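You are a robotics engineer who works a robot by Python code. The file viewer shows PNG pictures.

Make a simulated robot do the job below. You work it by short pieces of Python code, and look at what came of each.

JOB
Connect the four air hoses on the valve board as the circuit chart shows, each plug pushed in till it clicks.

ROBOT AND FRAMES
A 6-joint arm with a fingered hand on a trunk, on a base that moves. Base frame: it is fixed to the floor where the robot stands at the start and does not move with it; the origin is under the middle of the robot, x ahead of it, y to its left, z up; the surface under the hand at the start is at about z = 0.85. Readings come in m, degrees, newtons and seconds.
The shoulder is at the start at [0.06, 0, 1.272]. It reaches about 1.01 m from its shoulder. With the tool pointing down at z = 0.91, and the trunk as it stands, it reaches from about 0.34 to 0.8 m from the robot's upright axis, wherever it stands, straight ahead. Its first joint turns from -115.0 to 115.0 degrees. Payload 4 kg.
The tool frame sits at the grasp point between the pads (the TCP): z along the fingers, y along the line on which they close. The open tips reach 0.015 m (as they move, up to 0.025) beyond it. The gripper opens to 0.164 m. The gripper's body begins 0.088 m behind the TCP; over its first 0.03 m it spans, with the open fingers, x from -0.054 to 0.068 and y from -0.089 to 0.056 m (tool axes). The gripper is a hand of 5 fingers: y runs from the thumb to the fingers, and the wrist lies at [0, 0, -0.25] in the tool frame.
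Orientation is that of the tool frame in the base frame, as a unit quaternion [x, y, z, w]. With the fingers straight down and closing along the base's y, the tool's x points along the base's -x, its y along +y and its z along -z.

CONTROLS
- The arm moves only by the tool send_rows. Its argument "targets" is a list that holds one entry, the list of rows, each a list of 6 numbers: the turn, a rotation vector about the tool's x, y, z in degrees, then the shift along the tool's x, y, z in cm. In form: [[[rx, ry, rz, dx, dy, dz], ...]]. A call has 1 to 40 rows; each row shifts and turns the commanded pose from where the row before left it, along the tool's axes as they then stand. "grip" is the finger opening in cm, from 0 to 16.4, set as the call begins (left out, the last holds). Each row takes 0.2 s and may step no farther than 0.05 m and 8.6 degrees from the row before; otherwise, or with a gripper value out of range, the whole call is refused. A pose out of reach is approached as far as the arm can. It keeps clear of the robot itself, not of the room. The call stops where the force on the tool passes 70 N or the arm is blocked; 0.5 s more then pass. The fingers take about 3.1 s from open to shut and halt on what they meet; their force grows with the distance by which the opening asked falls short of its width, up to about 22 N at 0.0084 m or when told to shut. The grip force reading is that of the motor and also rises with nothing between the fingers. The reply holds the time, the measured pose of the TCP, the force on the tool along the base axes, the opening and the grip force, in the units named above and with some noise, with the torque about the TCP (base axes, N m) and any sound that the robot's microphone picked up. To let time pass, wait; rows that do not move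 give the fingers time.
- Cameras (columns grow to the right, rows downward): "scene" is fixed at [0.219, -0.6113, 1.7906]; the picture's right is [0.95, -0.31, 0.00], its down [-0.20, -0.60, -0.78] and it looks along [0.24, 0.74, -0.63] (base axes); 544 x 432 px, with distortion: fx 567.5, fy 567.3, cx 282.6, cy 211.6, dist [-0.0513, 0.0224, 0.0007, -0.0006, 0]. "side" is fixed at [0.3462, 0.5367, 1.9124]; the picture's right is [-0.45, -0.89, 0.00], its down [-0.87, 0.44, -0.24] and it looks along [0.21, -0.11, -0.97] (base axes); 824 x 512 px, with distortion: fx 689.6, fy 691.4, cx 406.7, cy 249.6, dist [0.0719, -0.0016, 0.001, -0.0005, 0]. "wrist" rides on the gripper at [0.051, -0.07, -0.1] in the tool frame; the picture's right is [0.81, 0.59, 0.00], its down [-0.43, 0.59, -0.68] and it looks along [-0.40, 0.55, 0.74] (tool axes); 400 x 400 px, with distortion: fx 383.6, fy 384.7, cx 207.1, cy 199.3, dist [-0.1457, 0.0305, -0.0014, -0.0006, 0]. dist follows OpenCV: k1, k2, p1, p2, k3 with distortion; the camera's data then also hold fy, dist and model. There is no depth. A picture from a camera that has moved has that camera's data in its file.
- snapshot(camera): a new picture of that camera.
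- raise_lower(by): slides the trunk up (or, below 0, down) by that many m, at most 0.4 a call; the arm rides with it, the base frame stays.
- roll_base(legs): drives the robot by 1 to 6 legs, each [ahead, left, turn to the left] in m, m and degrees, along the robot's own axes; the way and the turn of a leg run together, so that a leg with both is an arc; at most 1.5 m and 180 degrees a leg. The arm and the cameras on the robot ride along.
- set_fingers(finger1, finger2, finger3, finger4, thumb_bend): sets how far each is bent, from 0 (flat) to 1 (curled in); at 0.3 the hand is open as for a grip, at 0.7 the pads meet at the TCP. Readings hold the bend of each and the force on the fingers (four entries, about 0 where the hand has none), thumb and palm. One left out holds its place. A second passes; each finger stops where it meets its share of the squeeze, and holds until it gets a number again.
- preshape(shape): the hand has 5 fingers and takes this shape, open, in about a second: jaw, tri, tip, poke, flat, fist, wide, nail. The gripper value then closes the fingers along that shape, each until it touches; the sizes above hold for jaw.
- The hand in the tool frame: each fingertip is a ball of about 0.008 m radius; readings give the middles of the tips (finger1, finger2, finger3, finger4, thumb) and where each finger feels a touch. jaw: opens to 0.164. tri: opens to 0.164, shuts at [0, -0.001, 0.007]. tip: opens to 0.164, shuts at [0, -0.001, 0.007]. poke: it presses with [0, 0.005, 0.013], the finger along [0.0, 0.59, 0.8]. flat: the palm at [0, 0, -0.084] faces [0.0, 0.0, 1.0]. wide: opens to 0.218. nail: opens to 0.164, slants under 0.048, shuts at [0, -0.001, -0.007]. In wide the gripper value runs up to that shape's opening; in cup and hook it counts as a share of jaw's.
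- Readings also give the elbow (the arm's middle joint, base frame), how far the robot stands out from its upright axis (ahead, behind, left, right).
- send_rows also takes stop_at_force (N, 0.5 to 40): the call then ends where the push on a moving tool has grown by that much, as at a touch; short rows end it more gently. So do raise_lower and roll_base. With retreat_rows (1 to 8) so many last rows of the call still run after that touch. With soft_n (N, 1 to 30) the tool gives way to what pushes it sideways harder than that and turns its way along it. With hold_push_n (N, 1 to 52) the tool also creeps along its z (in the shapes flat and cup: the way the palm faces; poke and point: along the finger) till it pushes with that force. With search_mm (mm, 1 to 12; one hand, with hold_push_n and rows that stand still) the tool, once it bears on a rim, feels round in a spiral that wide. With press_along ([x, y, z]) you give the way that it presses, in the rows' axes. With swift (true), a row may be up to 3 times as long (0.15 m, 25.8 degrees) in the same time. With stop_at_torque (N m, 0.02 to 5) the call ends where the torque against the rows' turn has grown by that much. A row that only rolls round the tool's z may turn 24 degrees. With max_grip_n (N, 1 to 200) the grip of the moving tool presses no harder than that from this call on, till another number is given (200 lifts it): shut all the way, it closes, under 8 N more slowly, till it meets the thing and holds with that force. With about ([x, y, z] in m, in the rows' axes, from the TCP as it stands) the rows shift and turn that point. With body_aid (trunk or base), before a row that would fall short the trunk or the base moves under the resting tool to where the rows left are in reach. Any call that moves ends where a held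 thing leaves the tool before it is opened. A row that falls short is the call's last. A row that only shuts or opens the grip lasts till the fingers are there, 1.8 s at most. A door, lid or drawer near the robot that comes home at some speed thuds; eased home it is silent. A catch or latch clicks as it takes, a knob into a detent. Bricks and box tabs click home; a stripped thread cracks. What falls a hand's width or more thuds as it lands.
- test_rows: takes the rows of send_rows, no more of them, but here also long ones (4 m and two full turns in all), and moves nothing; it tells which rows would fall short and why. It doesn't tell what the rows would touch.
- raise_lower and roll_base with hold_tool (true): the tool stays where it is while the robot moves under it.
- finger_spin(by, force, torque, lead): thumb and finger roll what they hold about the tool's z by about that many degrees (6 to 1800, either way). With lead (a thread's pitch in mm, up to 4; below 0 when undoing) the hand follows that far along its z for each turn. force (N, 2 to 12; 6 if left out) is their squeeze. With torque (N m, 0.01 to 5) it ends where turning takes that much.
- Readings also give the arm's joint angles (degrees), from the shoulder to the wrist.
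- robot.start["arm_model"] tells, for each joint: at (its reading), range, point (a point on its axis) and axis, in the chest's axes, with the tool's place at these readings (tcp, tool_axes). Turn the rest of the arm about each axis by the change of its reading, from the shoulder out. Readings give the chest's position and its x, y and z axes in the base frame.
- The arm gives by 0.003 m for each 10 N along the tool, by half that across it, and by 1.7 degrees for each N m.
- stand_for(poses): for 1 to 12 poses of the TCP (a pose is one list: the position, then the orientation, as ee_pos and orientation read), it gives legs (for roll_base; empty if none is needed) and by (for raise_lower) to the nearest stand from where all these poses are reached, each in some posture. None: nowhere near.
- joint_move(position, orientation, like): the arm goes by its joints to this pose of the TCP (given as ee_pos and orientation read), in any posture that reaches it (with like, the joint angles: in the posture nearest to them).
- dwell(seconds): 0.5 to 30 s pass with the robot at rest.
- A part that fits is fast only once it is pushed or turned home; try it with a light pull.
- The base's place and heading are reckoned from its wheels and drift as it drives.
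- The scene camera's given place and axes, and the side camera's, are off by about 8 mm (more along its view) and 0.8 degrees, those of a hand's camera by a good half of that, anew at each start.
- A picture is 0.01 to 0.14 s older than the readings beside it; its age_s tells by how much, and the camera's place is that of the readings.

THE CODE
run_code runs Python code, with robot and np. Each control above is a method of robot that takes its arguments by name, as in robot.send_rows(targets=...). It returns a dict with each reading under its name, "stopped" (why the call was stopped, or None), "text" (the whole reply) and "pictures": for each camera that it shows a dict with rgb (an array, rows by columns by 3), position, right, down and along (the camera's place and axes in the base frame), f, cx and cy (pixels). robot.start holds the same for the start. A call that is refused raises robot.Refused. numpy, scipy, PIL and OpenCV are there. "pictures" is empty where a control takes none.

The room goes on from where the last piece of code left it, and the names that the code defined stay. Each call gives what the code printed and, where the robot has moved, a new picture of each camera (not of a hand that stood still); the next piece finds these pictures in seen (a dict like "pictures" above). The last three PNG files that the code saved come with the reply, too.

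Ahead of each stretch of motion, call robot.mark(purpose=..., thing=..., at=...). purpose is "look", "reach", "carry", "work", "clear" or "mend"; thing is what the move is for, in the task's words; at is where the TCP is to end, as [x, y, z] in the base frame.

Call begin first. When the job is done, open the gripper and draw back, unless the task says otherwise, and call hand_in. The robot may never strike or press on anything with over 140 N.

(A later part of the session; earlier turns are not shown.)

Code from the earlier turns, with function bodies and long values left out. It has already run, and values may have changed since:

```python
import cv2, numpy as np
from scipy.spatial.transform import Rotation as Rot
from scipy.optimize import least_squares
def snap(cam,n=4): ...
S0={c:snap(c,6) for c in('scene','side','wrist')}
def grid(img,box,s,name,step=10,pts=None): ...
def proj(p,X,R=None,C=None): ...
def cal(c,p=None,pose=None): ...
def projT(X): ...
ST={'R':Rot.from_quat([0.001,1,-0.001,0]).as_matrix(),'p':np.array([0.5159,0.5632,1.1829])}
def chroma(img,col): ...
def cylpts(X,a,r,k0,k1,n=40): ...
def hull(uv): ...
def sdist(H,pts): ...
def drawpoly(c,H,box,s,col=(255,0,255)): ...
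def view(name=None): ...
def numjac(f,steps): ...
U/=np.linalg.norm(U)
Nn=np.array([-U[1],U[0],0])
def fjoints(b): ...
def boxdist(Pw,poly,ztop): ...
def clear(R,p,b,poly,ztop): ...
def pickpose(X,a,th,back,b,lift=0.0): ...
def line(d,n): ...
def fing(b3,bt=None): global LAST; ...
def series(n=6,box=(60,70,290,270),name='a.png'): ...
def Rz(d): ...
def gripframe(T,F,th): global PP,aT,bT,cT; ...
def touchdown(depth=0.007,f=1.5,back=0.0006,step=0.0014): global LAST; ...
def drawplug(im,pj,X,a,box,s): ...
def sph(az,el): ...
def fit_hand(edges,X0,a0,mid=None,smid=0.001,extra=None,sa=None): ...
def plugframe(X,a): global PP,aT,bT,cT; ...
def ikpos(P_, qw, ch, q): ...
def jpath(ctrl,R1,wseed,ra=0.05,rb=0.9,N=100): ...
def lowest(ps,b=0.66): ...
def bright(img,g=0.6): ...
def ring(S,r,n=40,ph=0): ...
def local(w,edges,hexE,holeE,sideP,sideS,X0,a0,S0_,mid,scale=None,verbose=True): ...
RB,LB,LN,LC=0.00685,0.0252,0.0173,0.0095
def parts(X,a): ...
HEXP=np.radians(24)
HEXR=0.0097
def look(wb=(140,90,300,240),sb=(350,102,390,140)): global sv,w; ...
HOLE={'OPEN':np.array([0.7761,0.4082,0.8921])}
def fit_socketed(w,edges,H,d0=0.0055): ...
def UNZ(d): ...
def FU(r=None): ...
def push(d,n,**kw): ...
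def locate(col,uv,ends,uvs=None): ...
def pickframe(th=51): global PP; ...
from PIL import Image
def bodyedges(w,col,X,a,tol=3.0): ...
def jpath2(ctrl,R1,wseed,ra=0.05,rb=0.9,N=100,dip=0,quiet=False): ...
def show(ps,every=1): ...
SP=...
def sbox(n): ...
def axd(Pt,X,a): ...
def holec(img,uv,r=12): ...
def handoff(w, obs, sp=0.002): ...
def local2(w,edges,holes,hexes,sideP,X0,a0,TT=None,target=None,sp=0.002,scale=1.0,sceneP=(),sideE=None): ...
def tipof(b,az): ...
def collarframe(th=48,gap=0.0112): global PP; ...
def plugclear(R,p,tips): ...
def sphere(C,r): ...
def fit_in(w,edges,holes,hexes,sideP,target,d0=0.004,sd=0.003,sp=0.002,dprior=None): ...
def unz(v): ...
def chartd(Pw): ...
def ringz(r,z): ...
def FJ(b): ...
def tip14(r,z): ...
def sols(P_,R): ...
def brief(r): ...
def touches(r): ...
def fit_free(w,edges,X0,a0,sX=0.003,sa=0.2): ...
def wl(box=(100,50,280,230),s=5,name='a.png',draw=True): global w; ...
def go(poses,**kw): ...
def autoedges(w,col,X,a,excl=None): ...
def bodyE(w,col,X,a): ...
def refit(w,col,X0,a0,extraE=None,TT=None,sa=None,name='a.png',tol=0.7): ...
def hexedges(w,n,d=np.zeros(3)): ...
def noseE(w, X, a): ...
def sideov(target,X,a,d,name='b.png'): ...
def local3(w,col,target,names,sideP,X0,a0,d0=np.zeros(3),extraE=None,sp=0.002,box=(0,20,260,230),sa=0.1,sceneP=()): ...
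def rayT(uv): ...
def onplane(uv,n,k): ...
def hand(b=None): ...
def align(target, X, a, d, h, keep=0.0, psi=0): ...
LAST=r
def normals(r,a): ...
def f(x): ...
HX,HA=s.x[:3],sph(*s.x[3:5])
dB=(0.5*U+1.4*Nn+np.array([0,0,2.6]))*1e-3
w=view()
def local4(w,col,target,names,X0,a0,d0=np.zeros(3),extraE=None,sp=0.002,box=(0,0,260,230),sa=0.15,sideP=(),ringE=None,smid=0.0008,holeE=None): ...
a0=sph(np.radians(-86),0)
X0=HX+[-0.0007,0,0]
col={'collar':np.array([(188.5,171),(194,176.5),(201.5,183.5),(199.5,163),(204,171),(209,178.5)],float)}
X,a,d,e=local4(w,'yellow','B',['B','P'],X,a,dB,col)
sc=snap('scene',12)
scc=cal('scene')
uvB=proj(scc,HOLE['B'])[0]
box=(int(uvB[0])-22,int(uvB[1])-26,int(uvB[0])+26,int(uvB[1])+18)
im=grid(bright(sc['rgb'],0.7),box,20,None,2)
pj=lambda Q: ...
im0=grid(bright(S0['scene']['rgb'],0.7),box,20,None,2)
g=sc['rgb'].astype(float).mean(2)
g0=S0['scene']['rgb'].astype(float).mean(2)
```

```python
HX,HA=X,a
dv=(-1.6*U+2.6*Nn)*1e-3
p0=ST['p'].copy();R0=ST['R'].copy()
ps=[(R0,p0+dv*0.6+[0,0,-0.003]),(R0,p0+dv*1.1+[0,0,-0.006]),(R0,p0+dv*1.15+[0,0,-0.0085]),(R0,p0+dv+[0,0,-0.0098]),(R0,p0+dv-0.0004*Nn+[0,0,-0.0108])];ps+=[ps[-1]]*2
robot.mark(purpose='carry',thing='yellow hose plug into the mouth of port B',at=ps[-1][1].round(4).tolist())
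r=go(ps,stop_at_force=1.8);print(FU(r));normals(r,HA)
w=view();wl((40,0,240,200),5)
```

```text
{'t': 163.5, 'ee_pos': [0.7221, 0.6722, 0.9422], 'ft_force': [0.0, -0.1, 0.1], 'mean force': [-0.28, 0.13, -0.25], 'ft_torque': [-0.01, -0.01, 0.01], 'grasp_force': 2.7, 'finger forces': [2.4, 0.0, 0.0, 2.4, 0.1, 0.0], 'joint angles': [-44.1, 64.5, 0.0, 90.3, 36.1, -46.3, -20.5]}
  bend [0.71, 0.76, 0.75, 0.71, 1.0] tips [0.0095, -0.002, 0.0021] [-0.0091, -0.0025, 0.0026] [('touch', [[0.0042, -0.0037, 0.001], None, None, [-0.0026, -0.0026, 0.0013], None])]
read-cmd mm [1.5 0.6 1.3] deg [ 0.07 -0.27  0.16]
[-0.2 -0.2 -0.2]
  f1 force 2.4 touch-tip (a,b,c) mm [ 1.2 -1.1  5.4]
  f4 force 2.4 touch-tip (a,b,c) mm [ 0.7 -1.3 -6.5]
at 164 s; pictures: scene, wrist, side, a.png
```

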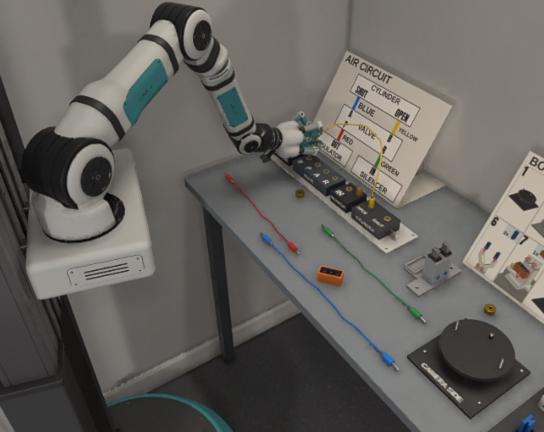

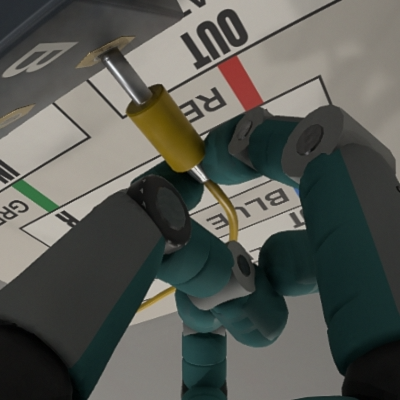

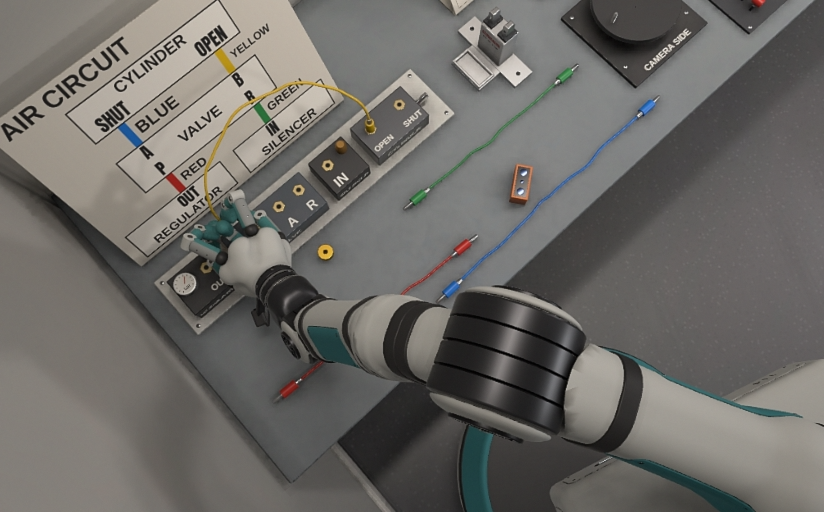

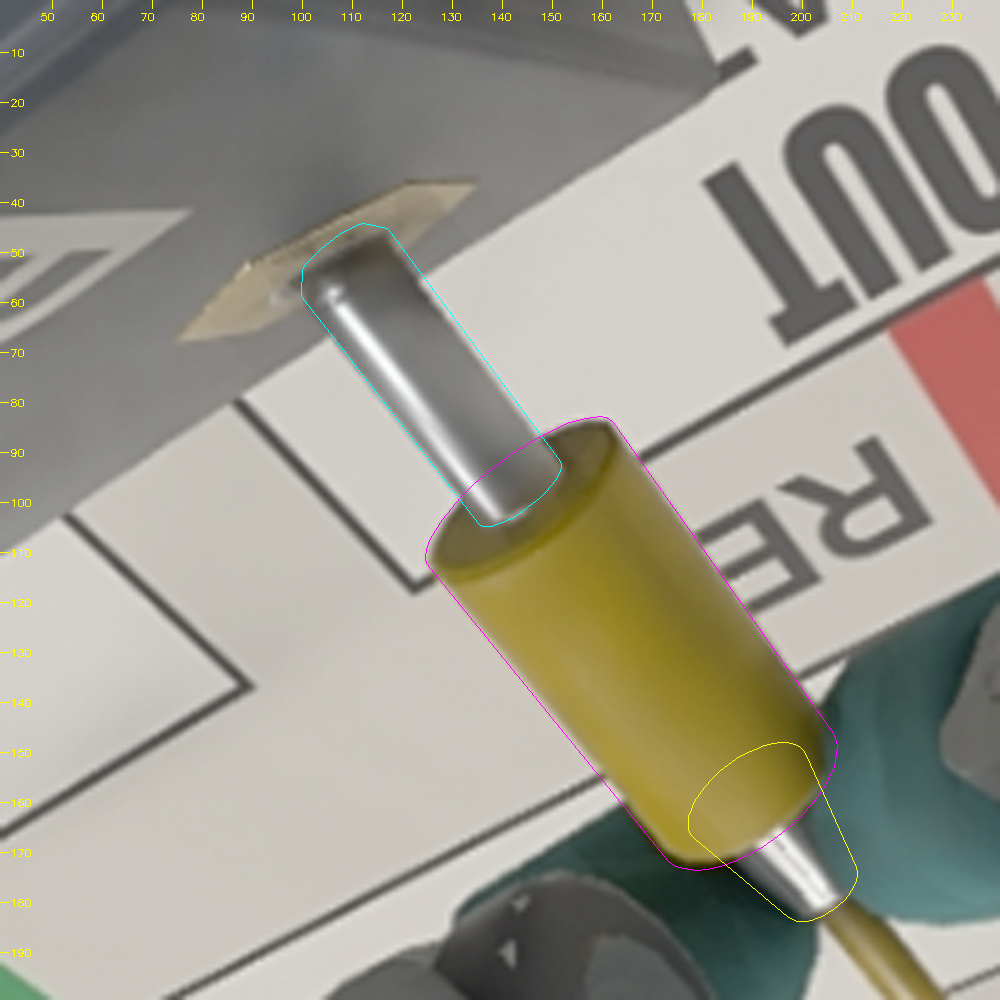

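```python
L=0.050;p0=ST['p'].copy();R0=ST['R'].copy();ps0=np.radians(22.6);ps=[]
for psi,dep,du in[(22,1.9,0.5),(20,2.5,0.8),(17,2.9,0.8),(13.5,3.2,0.8),(10,3.5,0.8),(6.5,3.7,0.8),(3,3.9,0.8),(0.5,4.0,0.8)]:
    q=np.radians(psi);ps.append((R0,p0+Nn*L*(np.sin(q)-np.sin(ps0))+U*du*1e-3+[0,0,L*(np.cos(q)-np.cos(ps0))-(dep-1.0)*1e-3]))
ps+=[ps[-1]]*2
print([unz(p-p0) for R,p in ps])
robot.mark(purpose='work',thing='stand the yellow plug upright in port B',at=ps[-1][1].round(4).tolist())
r=go(ps,stop_at_force=3.5);print(FU(r));normals(r,sph(-1.5,0.38))
w=view();wl((60,30,260,230),5,draw=False)
```

```text
[array([ 0.5, -0.5, -0.7]), array([ 0.8, -2.1, -0.7]), array([ 0.8, -4.6, -0.2]), array([ 0.8, -7.5,  0.3]), array([  0.8, -10.5,   0.6]), array([  0.8, -13.6,   0.8]), array([  0.8, -16.6,   0.9]), array([  0.8, -18.8,   0.8]), array([  0.8, -18.8,   0.8]), array([  0.8, -18.8,   0.8])]
{'t': 165.7, 'ee_pos': [0.7035, 0.6661, 0.9432], 'ft_force': [1.4, 0.3, 1.0], 'mean force': [0.5, 0.11, 0.71], 'ft_torque': [0.01, 0.0, 0.0], 'grasp_force': 3.2, 'finger forces': [2.6, 0.0, 0.0, 2.6, 0.0, 0.1], 'joint angles': [-45.0, 63.1, 0.0, 94.0, 35.9, -48.4, -19.1]}
  bend [0.71, 0.76, 0.75, 0.71, 1.0] tips [0.0095, -0.002, 0.0021] [-0.0089, -0.002, 0.0006] [('touch', [[0.0043, -0.003, 0.0024], None, None, [-0.0033, -0.0018, 0.0025], None])]
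read-cmd mm [0.7 0.6 1.5] deg [ 0.07 -0.27  0.16]
[0.  0.5 0.7]
  f1 force 2.6 touch-tip (a,b,c) mm [0.7 0.  5.3]
  f4 force 2.6 touch-tip (a,b,c) mm [ 0.9  1.7 -5.6]
at 166 s; pictures: scene, wrist, side, a.png
```

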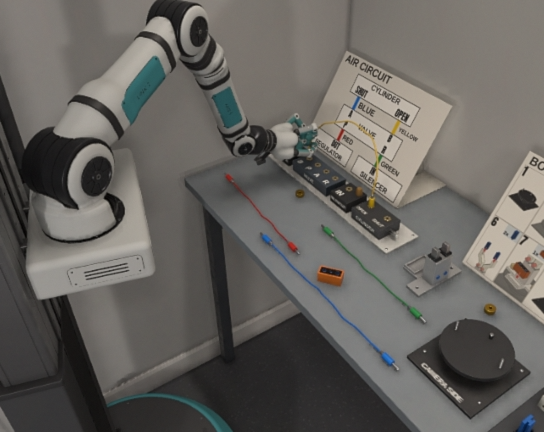

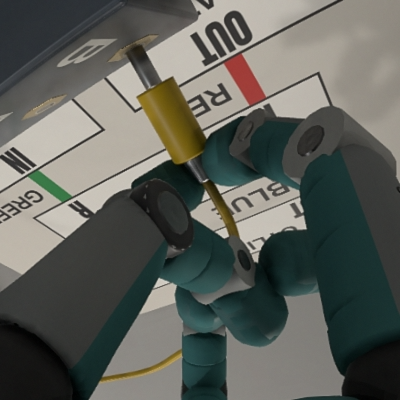

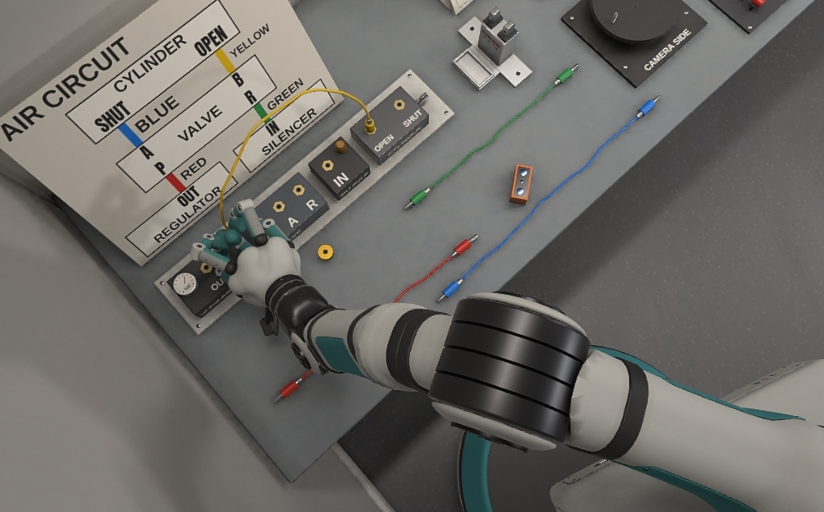

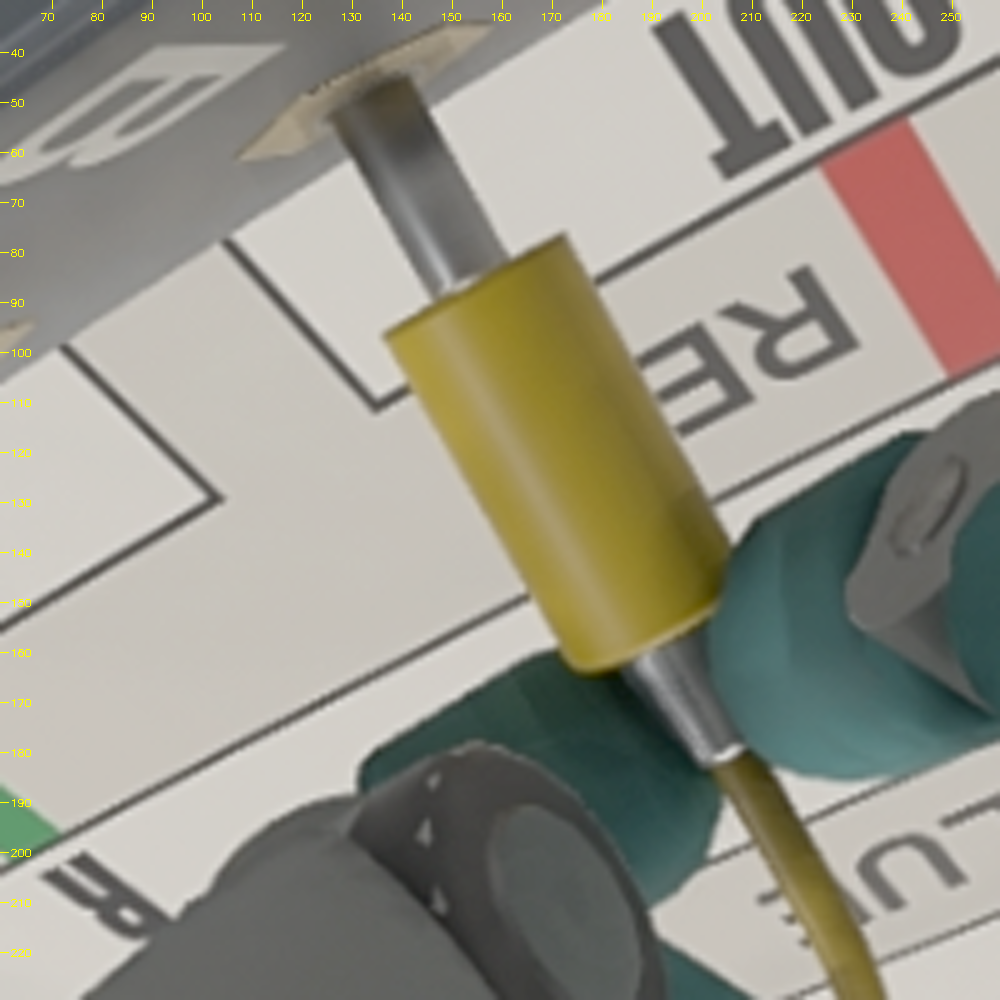

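```python
def inhole(w,col,target,names,X0,a0,d0,noseM=None,colM=None,box=(60,20,260,220),sp=0.002,cut=None):
    Rt,pt=w['est'][0],w['cmd'][1];c=cal('wrist',w,(Rt,pt))
    E=bodyE(w,col,X0,a0);E=E[np.abs(sdist(hull(E),E))<0.7]
    if cut is not None: E=E[cut(E)]
    ed={'body':E[::3]}
    if noseM is not None: ed['nose']=np.array(noseM,float)
    if colM is not None: ed['collar']=np.array(colM,float)
    HE={n:hexedges(w,n,d0) for n in names};TT=touches(LAST);mid=np.mean(TT,0) if len(TT)==2 else None
    tips=np.array(LAST['fingertips'])[[0,3]].mean(0);bi={'body':11,'nose':12,'collar':12}
    def f(x):
        X=x[:3];a=sph(x[3],x[4]);d=x[5:8];P_=parts(X,a);Rw=Rot.from_rotvec(x[8:11]).as_matrix()
        r=[(sdist(hull(projT(P_[n])),E)-x[bi[n]])/0.7 for n,E in ed.items()]
        if mid is not None: m=mid-X;r.append((m-a*(m@a))/0.001)
        m=Rt.T@(HOLE[target]+d-pt)-X;r.append((m-a*(m@a))/0.0004)
        for n,E in HE.items(): r.append((sdist(hull(proj(c,(ring(HOLE[n],HEXR,6,HEXP)-HOLE[target])@Rw.T+HOLE[target]+d)),E)-x[13])/1.0)
        r.append((d-d0)/sp);r.append(x[8:11]/0.005);r.append(x[11:14]/0.5)
        return np.concatenate(r)
    x0=np.r_[X0,np.arctan2(a0[1],a0[0]),np.arcsin(a0[2]),d0,0,0,0,0,0,0];stp=[1e-4]*3+[3e-3]*2+[1e-4]*3+[1e-3]*3+[0.1]*3
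    s=least_squares(f,x0,x_scale=np.array(stp)*10,loss='soft_l1',f_scale=2.0,jac=numjac(f,stp));x=s.x
    X=x[:3];a=sph(x[3],x[4]);d=x[5:8];tip=pt+Rt@(X+a*(LB/2+LN));aw=Rt@a;e=HOLE[target]+d-tip
    print('X',X.round(4),'az/el',np.degrees(x[3:5]).round(1),'shift',unz(d),'bias',x[11:].round(2),'res',np.abs(s.fun).mean().round(2),'tips behind ledge',((X-tips)@a-LB/2).round(4),'axis-tips',((X-tips)-a*((X-tips)@a)).round(4))
    print('  depth mm',(e[2]*1e3).round(1),'nose dir U,N deg',np.degrees(np.arcsin([aw@U,aw@Nn])).round(1),'collar - hole',unz(pt+Rt@(X-a*(LB/2+0.007))-HOLE[target]-d))
    im=grid(bright(w['rgb']),box,5,None,10);drawplug(im,projT,X,a,box,5);Rw=Rot.from_rotvec(x[8:11]).as_matrix()
    for n,E in HE.items(): drawpoly(im,hull(proj(c,(ring(HOLE[n],HEXR,6,HEXP)-HOLE[target])@Rw.T+HOLE[target]+d)),box,5)
    for q in np.concatenate(list(HE.values())+list(ed.values())): cv2.circle(im,tuple(np.round((q-box[:2]+0.5)*5).astype(int).tolist()),1,(255,255,255),-1)
    Image.fromarray(im).save('a.png')
    return X,a,d,e
a0=sph(np.radians(-86),np.radians(22));X0=np.array([0.0005,-0.002,0.002])+a0*(LB/2+0.008)
cut=lambda E:~((E[:,0]>198)&(E[:,1]>143))
X,a,d2,e=inhole(w,'yellow','B',['B','P'],X0,a0,d,[(127,56),(137,72),(146,88),(144,49),(152.5,65),(161,80)],[(186,164),(193,173),(201.5,182),(205,181),(209,178.5)],cut=cut)
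X,a,d2,e=inhole(w,'yellow','B',['B','P'],X,a,d,[(127,56),(137,72),(146,88),(144,49),(152.5,65),(161,80)],[(186,164),(193,173),(201.5,182),(205,181),(209,178.5)],cut=cut)
```

```text
X [ 0.0022 -0.0211  0.0076] az/el [-84.5  21.5] shift [0.2 1.1 0.9] bias [ 0.51  0.82 -0.42] res 0.64 tips behind ledge 0.0075 axis-tips [ 0.0001 -0.0004 -0.0011]
  depth mm 3.5 nose dir U,N deg [-0.5 -0.9] collar - hole [ 0.3  0.7 46. ]
X [ 0.0022 -0.021   0.0076] az/el [-84.5  21.6] shift [0.3 1.2 0.9] bias [ 0.49  0.82 -0.43] res 0.64 tips behind ledge 0.0075 axis-tips [ 0.0001 -0.0004 -0.0011]
  depth mm 3.5 nose dir U,N deg [-0.5 -0.8] collar - hole [ 0.3  0.6 46. ]
at 166 s; pictures: a.png
```

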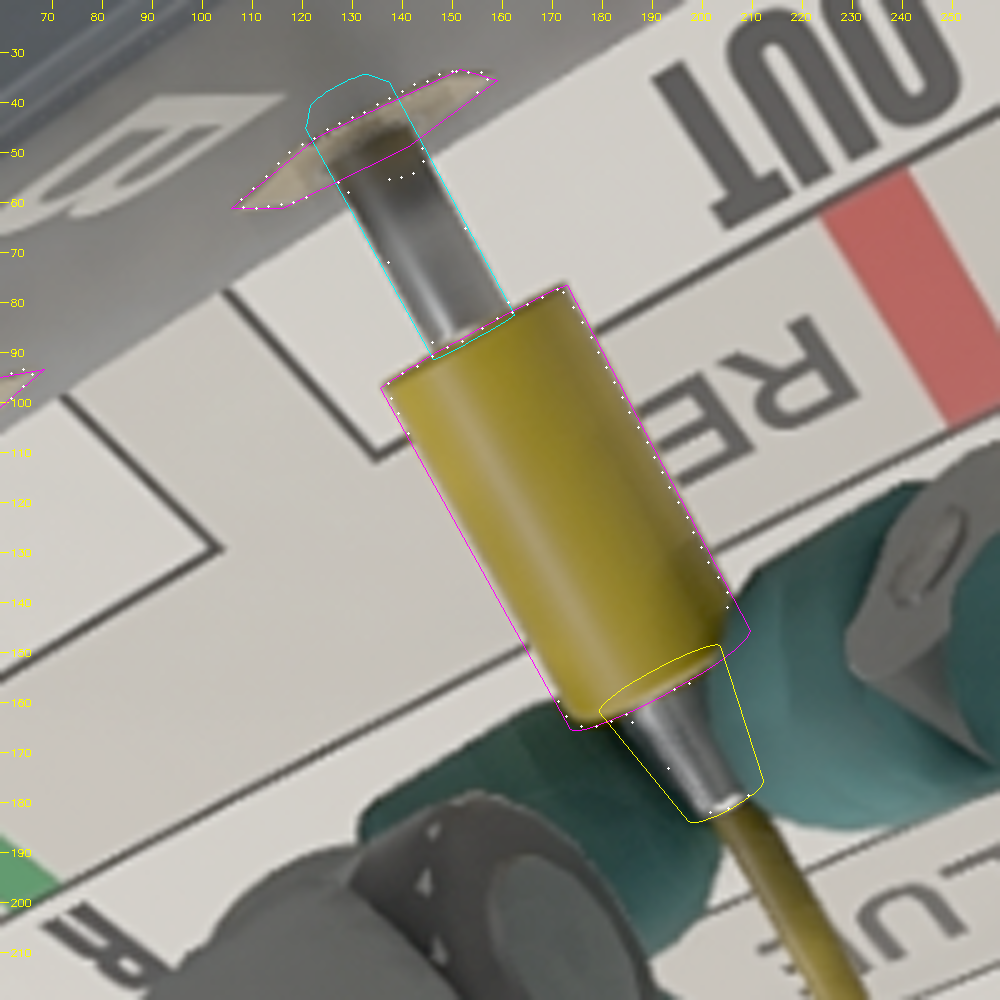

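```python
HX,HA=X,a
robot.mark(purpose='work',thing='push the yellow plug home in port B',at=(ST['p']+[0,0,-0.018]).round(4).tolist())
r=go(line([0,0,-0.0008],1),max_grip_n=22);print(FU(r))
r=robot.set_fingers(finger1=0.8,finger4=0.8);LAST=r;brief(r);normals(r,HA);print(FU(r))
wl((60,20,260,220),5)
```

```text
{'t': 166.0, 'ee_pos': [0.7035, 0.6662, 0.9433], 'ft_force': [-0.3, -0.2, -0.2], 'ft_torque': [0.0, -0.04, 0.01], 'grasp_force': 2.6, 'finger forces': [2.7, 0.0, 0.1, 2.7, 0.0, 0.0], 'joint angles': [-45.0, 63.1, 0.0, 94.0, 35.9, -48.4, -19.1]}
  bend [0.71, 0.76, 0.75, 0.71, 1.0] tips [0.0095, -0.002, 0.0021] [-0.0089, -0.002, 0.0006] [('touch', [[0.0037, -0.0034, 0.0024], None, None, [-0.0033, -0.0023, 0.0021], None])]
read-cmd mm [0.7 0.7 2.4] deg [ 0.07 -0.27  0.16]
[ 0.1 -0.3 -0.2]
{'t': 166.9, 'ee_pos': [0.7036, 0.6663, 0.9434], 'ft_force': [0.8, 0.1, -0.3], 'mean force': [0.26, 0.04, -0.27], 'ft_torque': [0.02, -0.01, -0.01], 'grasp_force': 5.2, 'finger forces': [5.4, 0.1, 0.0, 5.1, 0.0, 0.1], 'joint angles': [-45.0, 63.1, 0.0, 94.0, 35.9, -48.4, -19.1]}
  bend [0.71, 0.76, 0.75, 0.72, 1.0] tips [0.0095, -0.0009, 0.0019] [-0.0086, -0.0004, 0.0014] [('touch', [[0.0045, -0.0023, 0.0012], None, None, [-0.002, -0.0012, 0.0015], None])]
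  f1 force 5.4 touch-tip (a,b,c) mm [ 0.6 -1.   5.1]
  f4 force 5.1 touch-tip (a,b,c) mm [ 1.4 -0.4 -6.5]
[ 0.   0.3 -0.3]
at 167 s; pictures: scene, wrist, side, a.png
```

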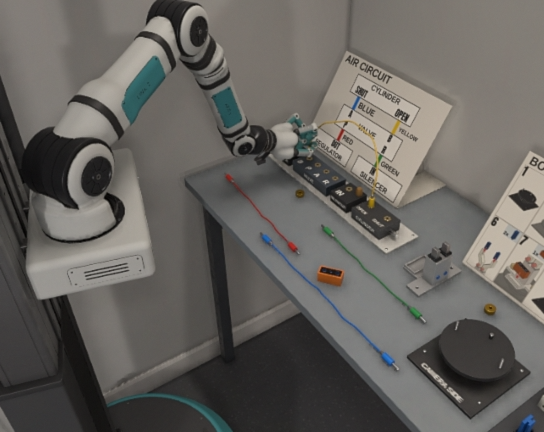

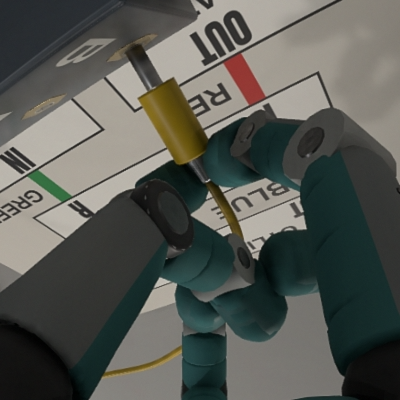

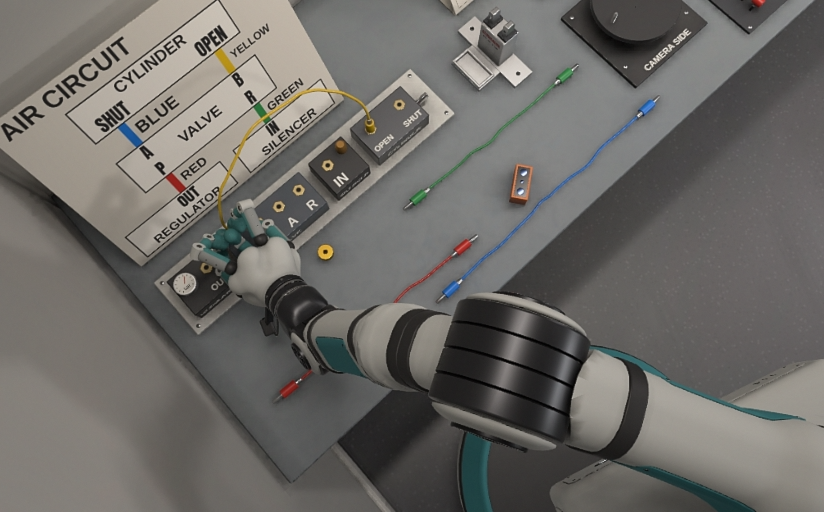

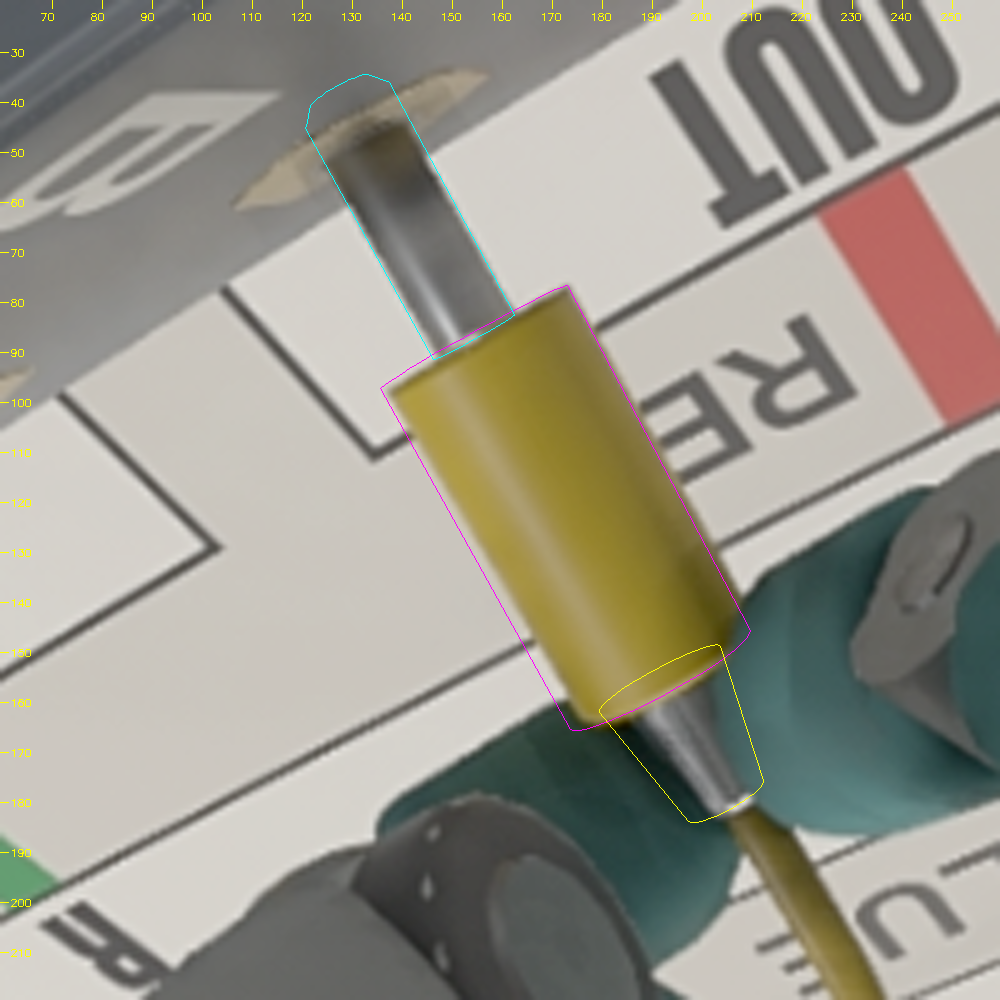

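```python
r=push((0,-1.2,-9),6);normals(r,HA)
wl((60,20,260,220),5)
```

```text
{'t': 168.6, 'ee_pos': [0.702, 0.6649, 0.9342], 'ft_force': [0.5, 0.5, 2.3], 'mean force': [-0.24, 0.47, 3.28], 'ft_torque': [-0.03, 0.02, -0.04], 'grasp_force': 6.2, 'finger forces': [6.1, 0.0, 0.0, 6.0, 0.1, 0.0], 'joint angles': [-45.1, 64.4, 0.0, 93.3, 35.7, -49.0, -18.7]}
  bend [0.72, 0.76, 0.75, 0.72, 1.0] tips [0.0088, 0.0016, 0.0011] [-0.0083, 0.001, 0.001] [('touch', [[0.0037, 0.0, 0.0008], None, None, [-0.0029, 0.0019, 0.0016], None])]
read-cmd mm [ 0.4 -0.3  2.3] deg [ 0.15 -0.32  0.2 ]
F (U,N,z) [-0.5 -0.1  3.3]
  f1 force 6.1 touch-tip (a,b,c) mm [ 0.9 -0.7  5.2]
  f4 force 6.0 touch-tip (a,b,c) mm [-0.1  0.7 -5.5]
at 169 s; pictures: scene, wrist, side, a.png
```

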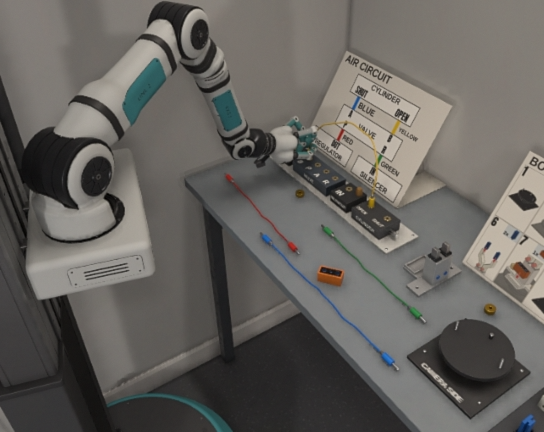

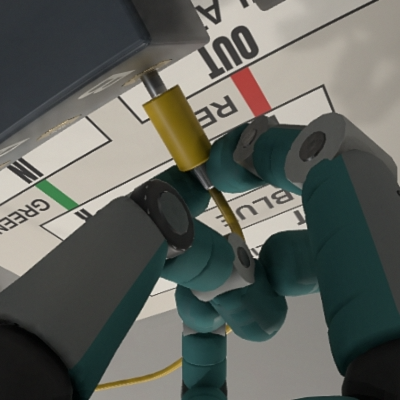

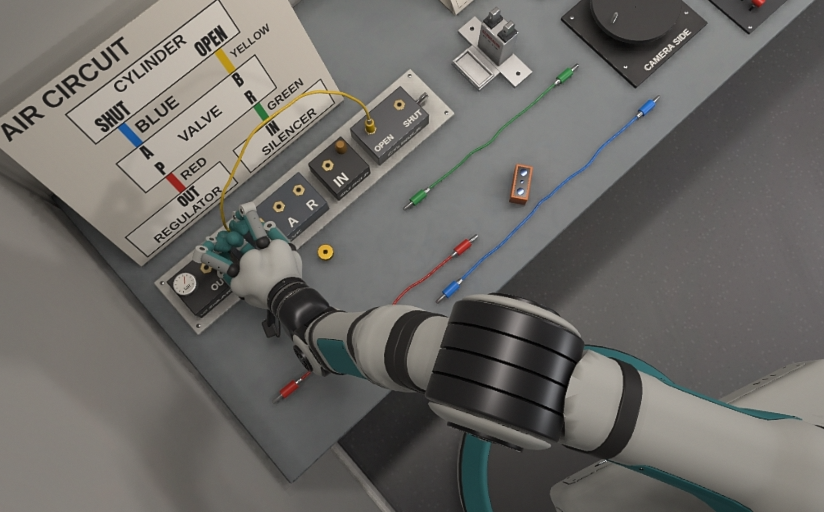

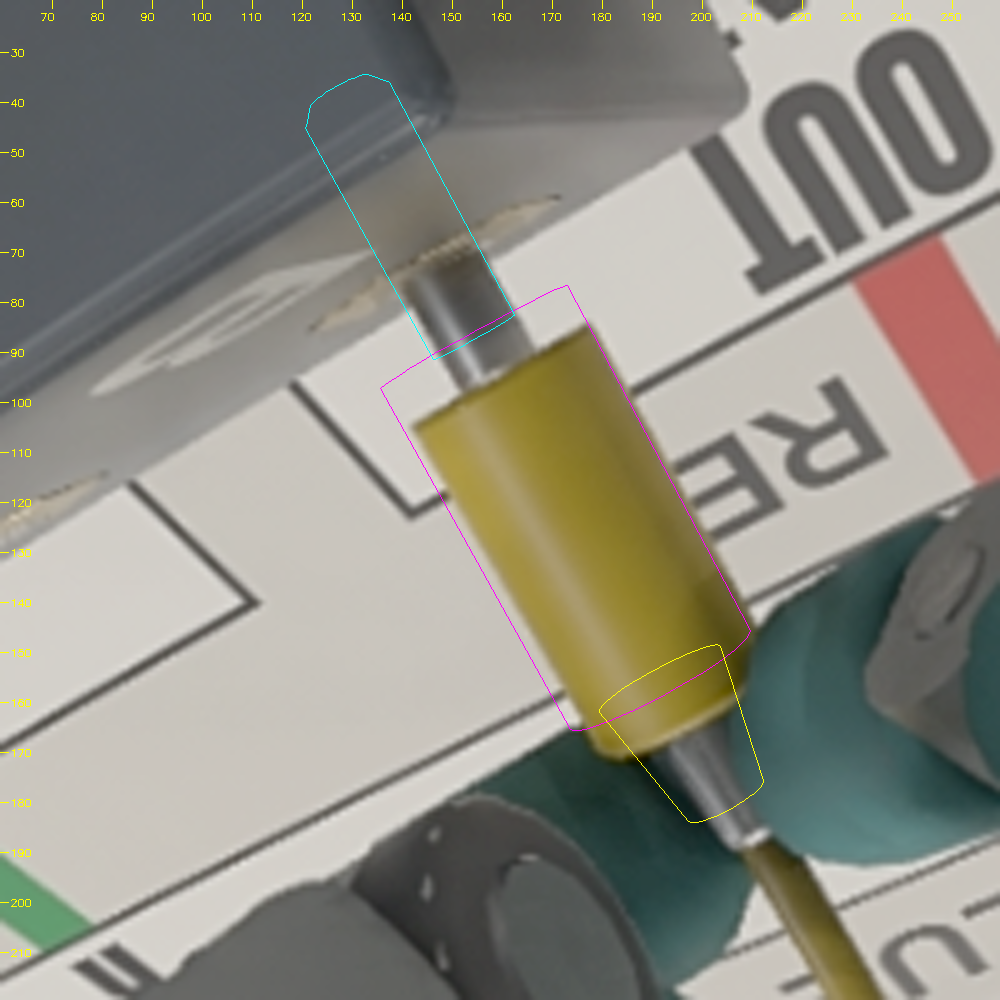

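```python
r=push((0,-2.0,-12),8);normals(r,HA);print([l for l in r['text'].split('\n') if 'sound' in l.lower() or 'heard' in l.lower()])
wl((60,20,260,220),5,draw=False)
```

```text
{'t': 170.7, 'ee_pos': [0.7016, 0.6664, 0.9255], 'ft_force': [0.3, -0.4, 11.0], 'mean force': [-0.19, -0.42, 10.96], 'ft_torque': [0.01, -0.02, -0.02], 'grasp_force': 7.5, 'finger forces': [7.3, 0.0, 0.1, 7.8, 0.0, 0.1], 'joint angles': [-45.3, 65.8, 0.0, 92.4, 35.5, -49.7, -18.2]}
  bend [0.73, 0.76, 0.75, 0.72, 1.0] tips [0.009, 0.0033, 0.0002] [-0.0088, 0.0038, 0.0003] [('touch', [[0.0029, 0.0031, 0.0], None, None, [-0.0041, 0.004, 0.0001], None])]
read-cmd mm [1.9 1.8 5.6] deg [ 0.32 -0.52  0.3 ]
F (U,N,z) [ 0.3 -0.3 11. ]
  f1 force 7.3 touch-tip (a,b,c) mm [-0.4 -0.   6.1]
  f4 force 7.8 touch-tip (a,b,c) mm [ 0.2 -0.3 -4.7]
[]
at 171 s; pictures: scene, wrist, side, a.png
```

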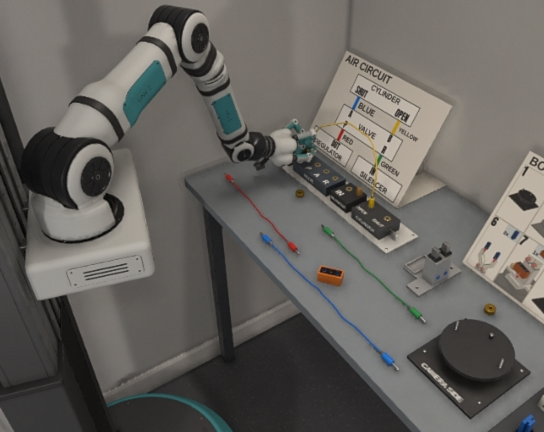

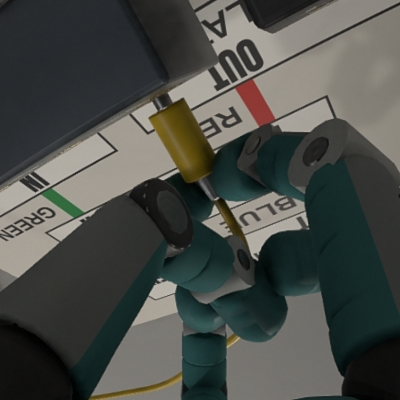

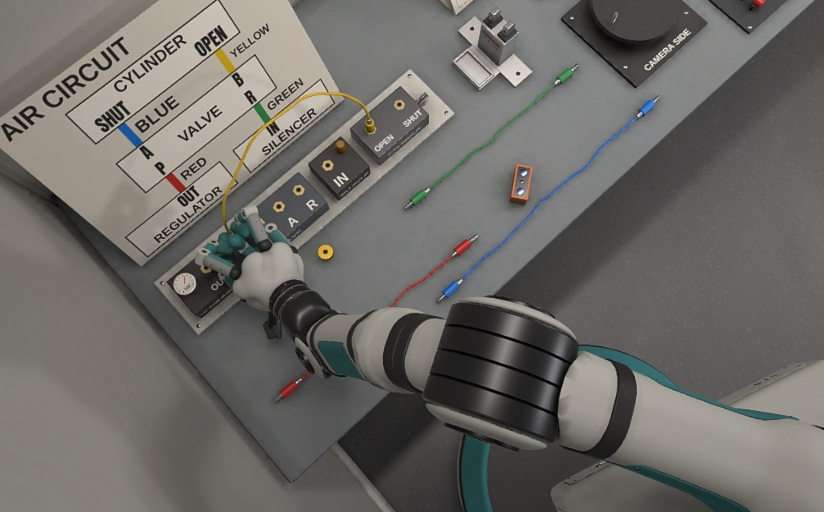

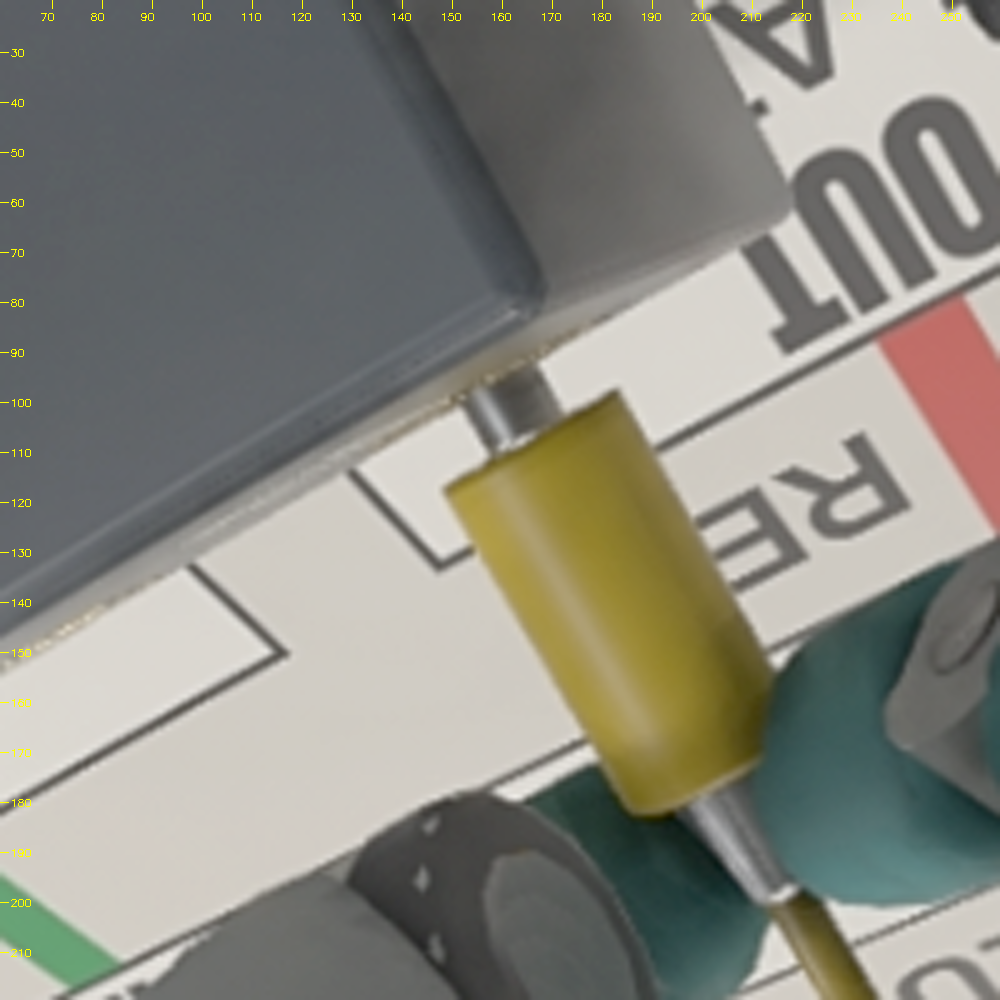

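```python
def snd(r): return r['text'][r['text'].find('chest axes'):].split('\n')[1:]
r=push((0,-0.8,-5),4);normals(r,HA);print(snd(r))
wl((60,20,260,220),5,draw=False)
```

```text
{'t': 172.0, 'ee_pos': [0.7001, 0.6659, 0.92], 'ft_force': [-1.2, 0.4, 11.5], 'mean force': [-0.38, -0.6, 10.25], 'ft_torque': [0.01, -0.03, 0.03], 'grasp_force': 8.1, 'finger forces': [7.7, 0.0, 0.1, 7.9, 0.0, 0.0], 'joint angles': [-45.3, 66.6, 0.0, 91.8, 35.4, -49.8, -18.0]}
  bend [0.73, 0.76, 0.75, 0.72, 1.0] tips [0.0081, 0.0044, -0.001] [-0.0091, 0.0041, 0.0006] [('touch', [[0.0028, 0.0042, -0.0015], None, None, [-0.0042, 0.003, 0.0003], None]), ('heard', 'snap')]
read-cmd mm [1.2 1.5 5.1] deg [ 0.24 -0.47  0.26]
F (U,N,z) [ 0.5 -0.5 10.2]
  f1 force 7.7 touch-tip (a,b,c) mm [-0.5 -0.4  5.3]
  f4 force 7.9 touch-tip (a,b,c) mm [ 1.3 -0.9 -4.8]
['heard: snap']
at 172 s; pictures: scene, wrist, side, a.png
```

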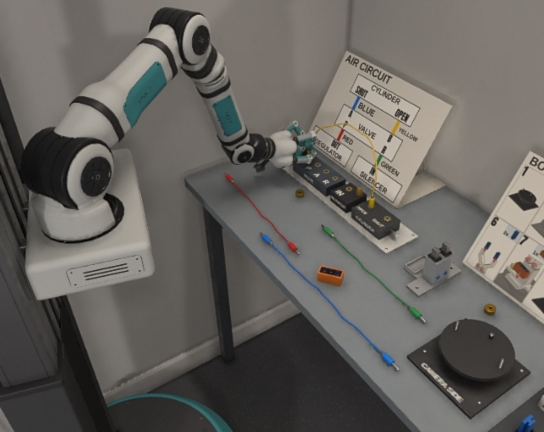

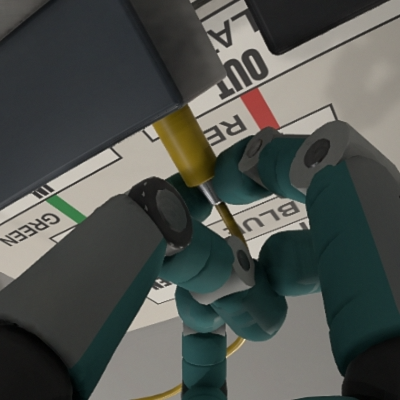

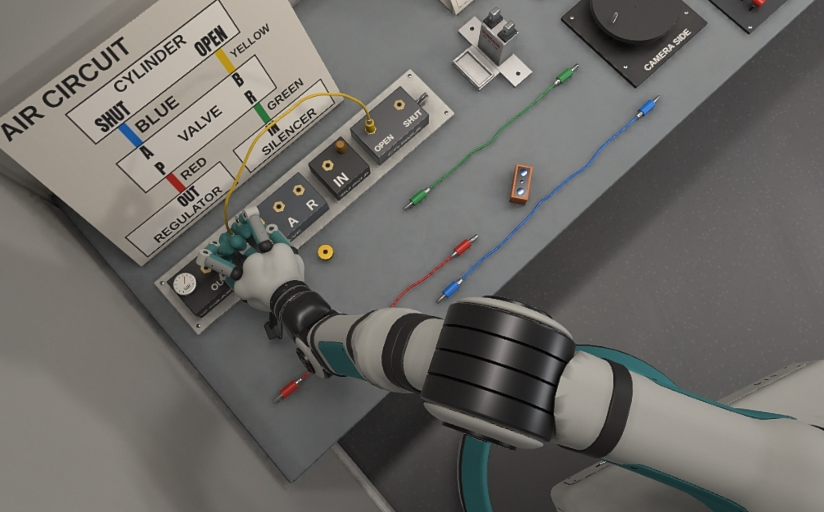

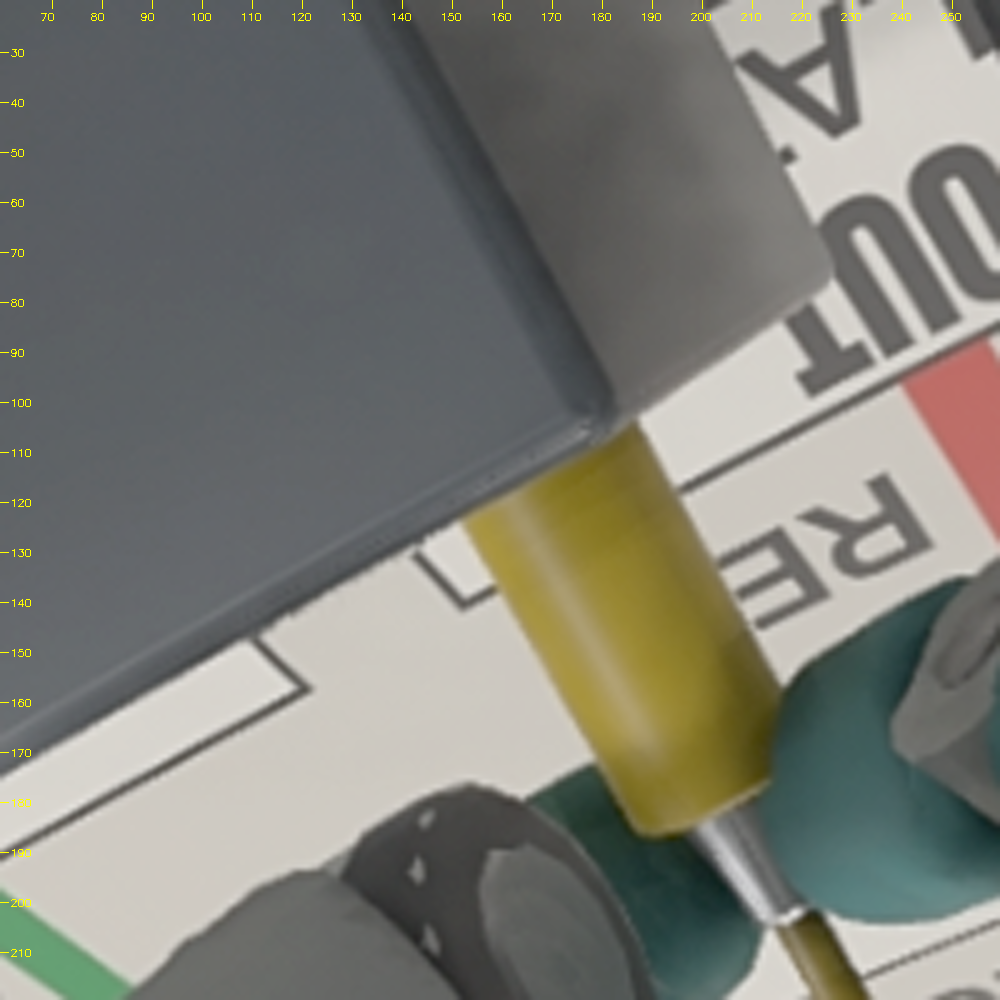

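```python
robot.mark(purpose='work',thing='light pull on the yellow plug in port B',at=(ST['p']+[0,0,0.015]).round(4).tolist())
r=push((0,2.5,15),5);normals(r,HA);print(snd(r))
wl((60,20,260,220),5,draw=False)
```

```text
{'t': 173.5, 'ee_pos': [0.702, 0.6652, 0.9301], 'ft_force': [-1.9, 2.0, -2.8], 'mean force': [-1.07, 1.65, -2.9], 'ft_torque': [0.04, 0.02, 0.0], 'grasp_force': 6.2, 'finger forces': [6.5, 0.0, 0.0, 5.2, 0.0, 0.1], 'joint angles': [-45.1, 64.8, 0.0, 93.2, 35.5, -49.1, -18.4]}
  bend [0.71, 0.76, 0.75, 0.71, 1.0] tips [0.0083, -0.0018, 0.0019] [-0.0079, -0.0038, 0.0018] [('touch', [[0.0042, -0.0028, 0.0015], None, None, [-0.0027, -0.0046, 0.0009], None])]
read-cmd mm [0.7 0.1 0.2] deg [-0.06 -0.17  0.17]
F (U,N,z) [-1.9 -0.6 -2.9]
  f1 force 6.5 touch-tip (a,b,c) mm [ 0.4 -0.6  4.2]
  f4 force 5.2 touch-tip (a,b,c) mm [ 0.9 -1.3 -5.1]
[]
at 174 s; pictures: scene, wrist, side, a.png
```

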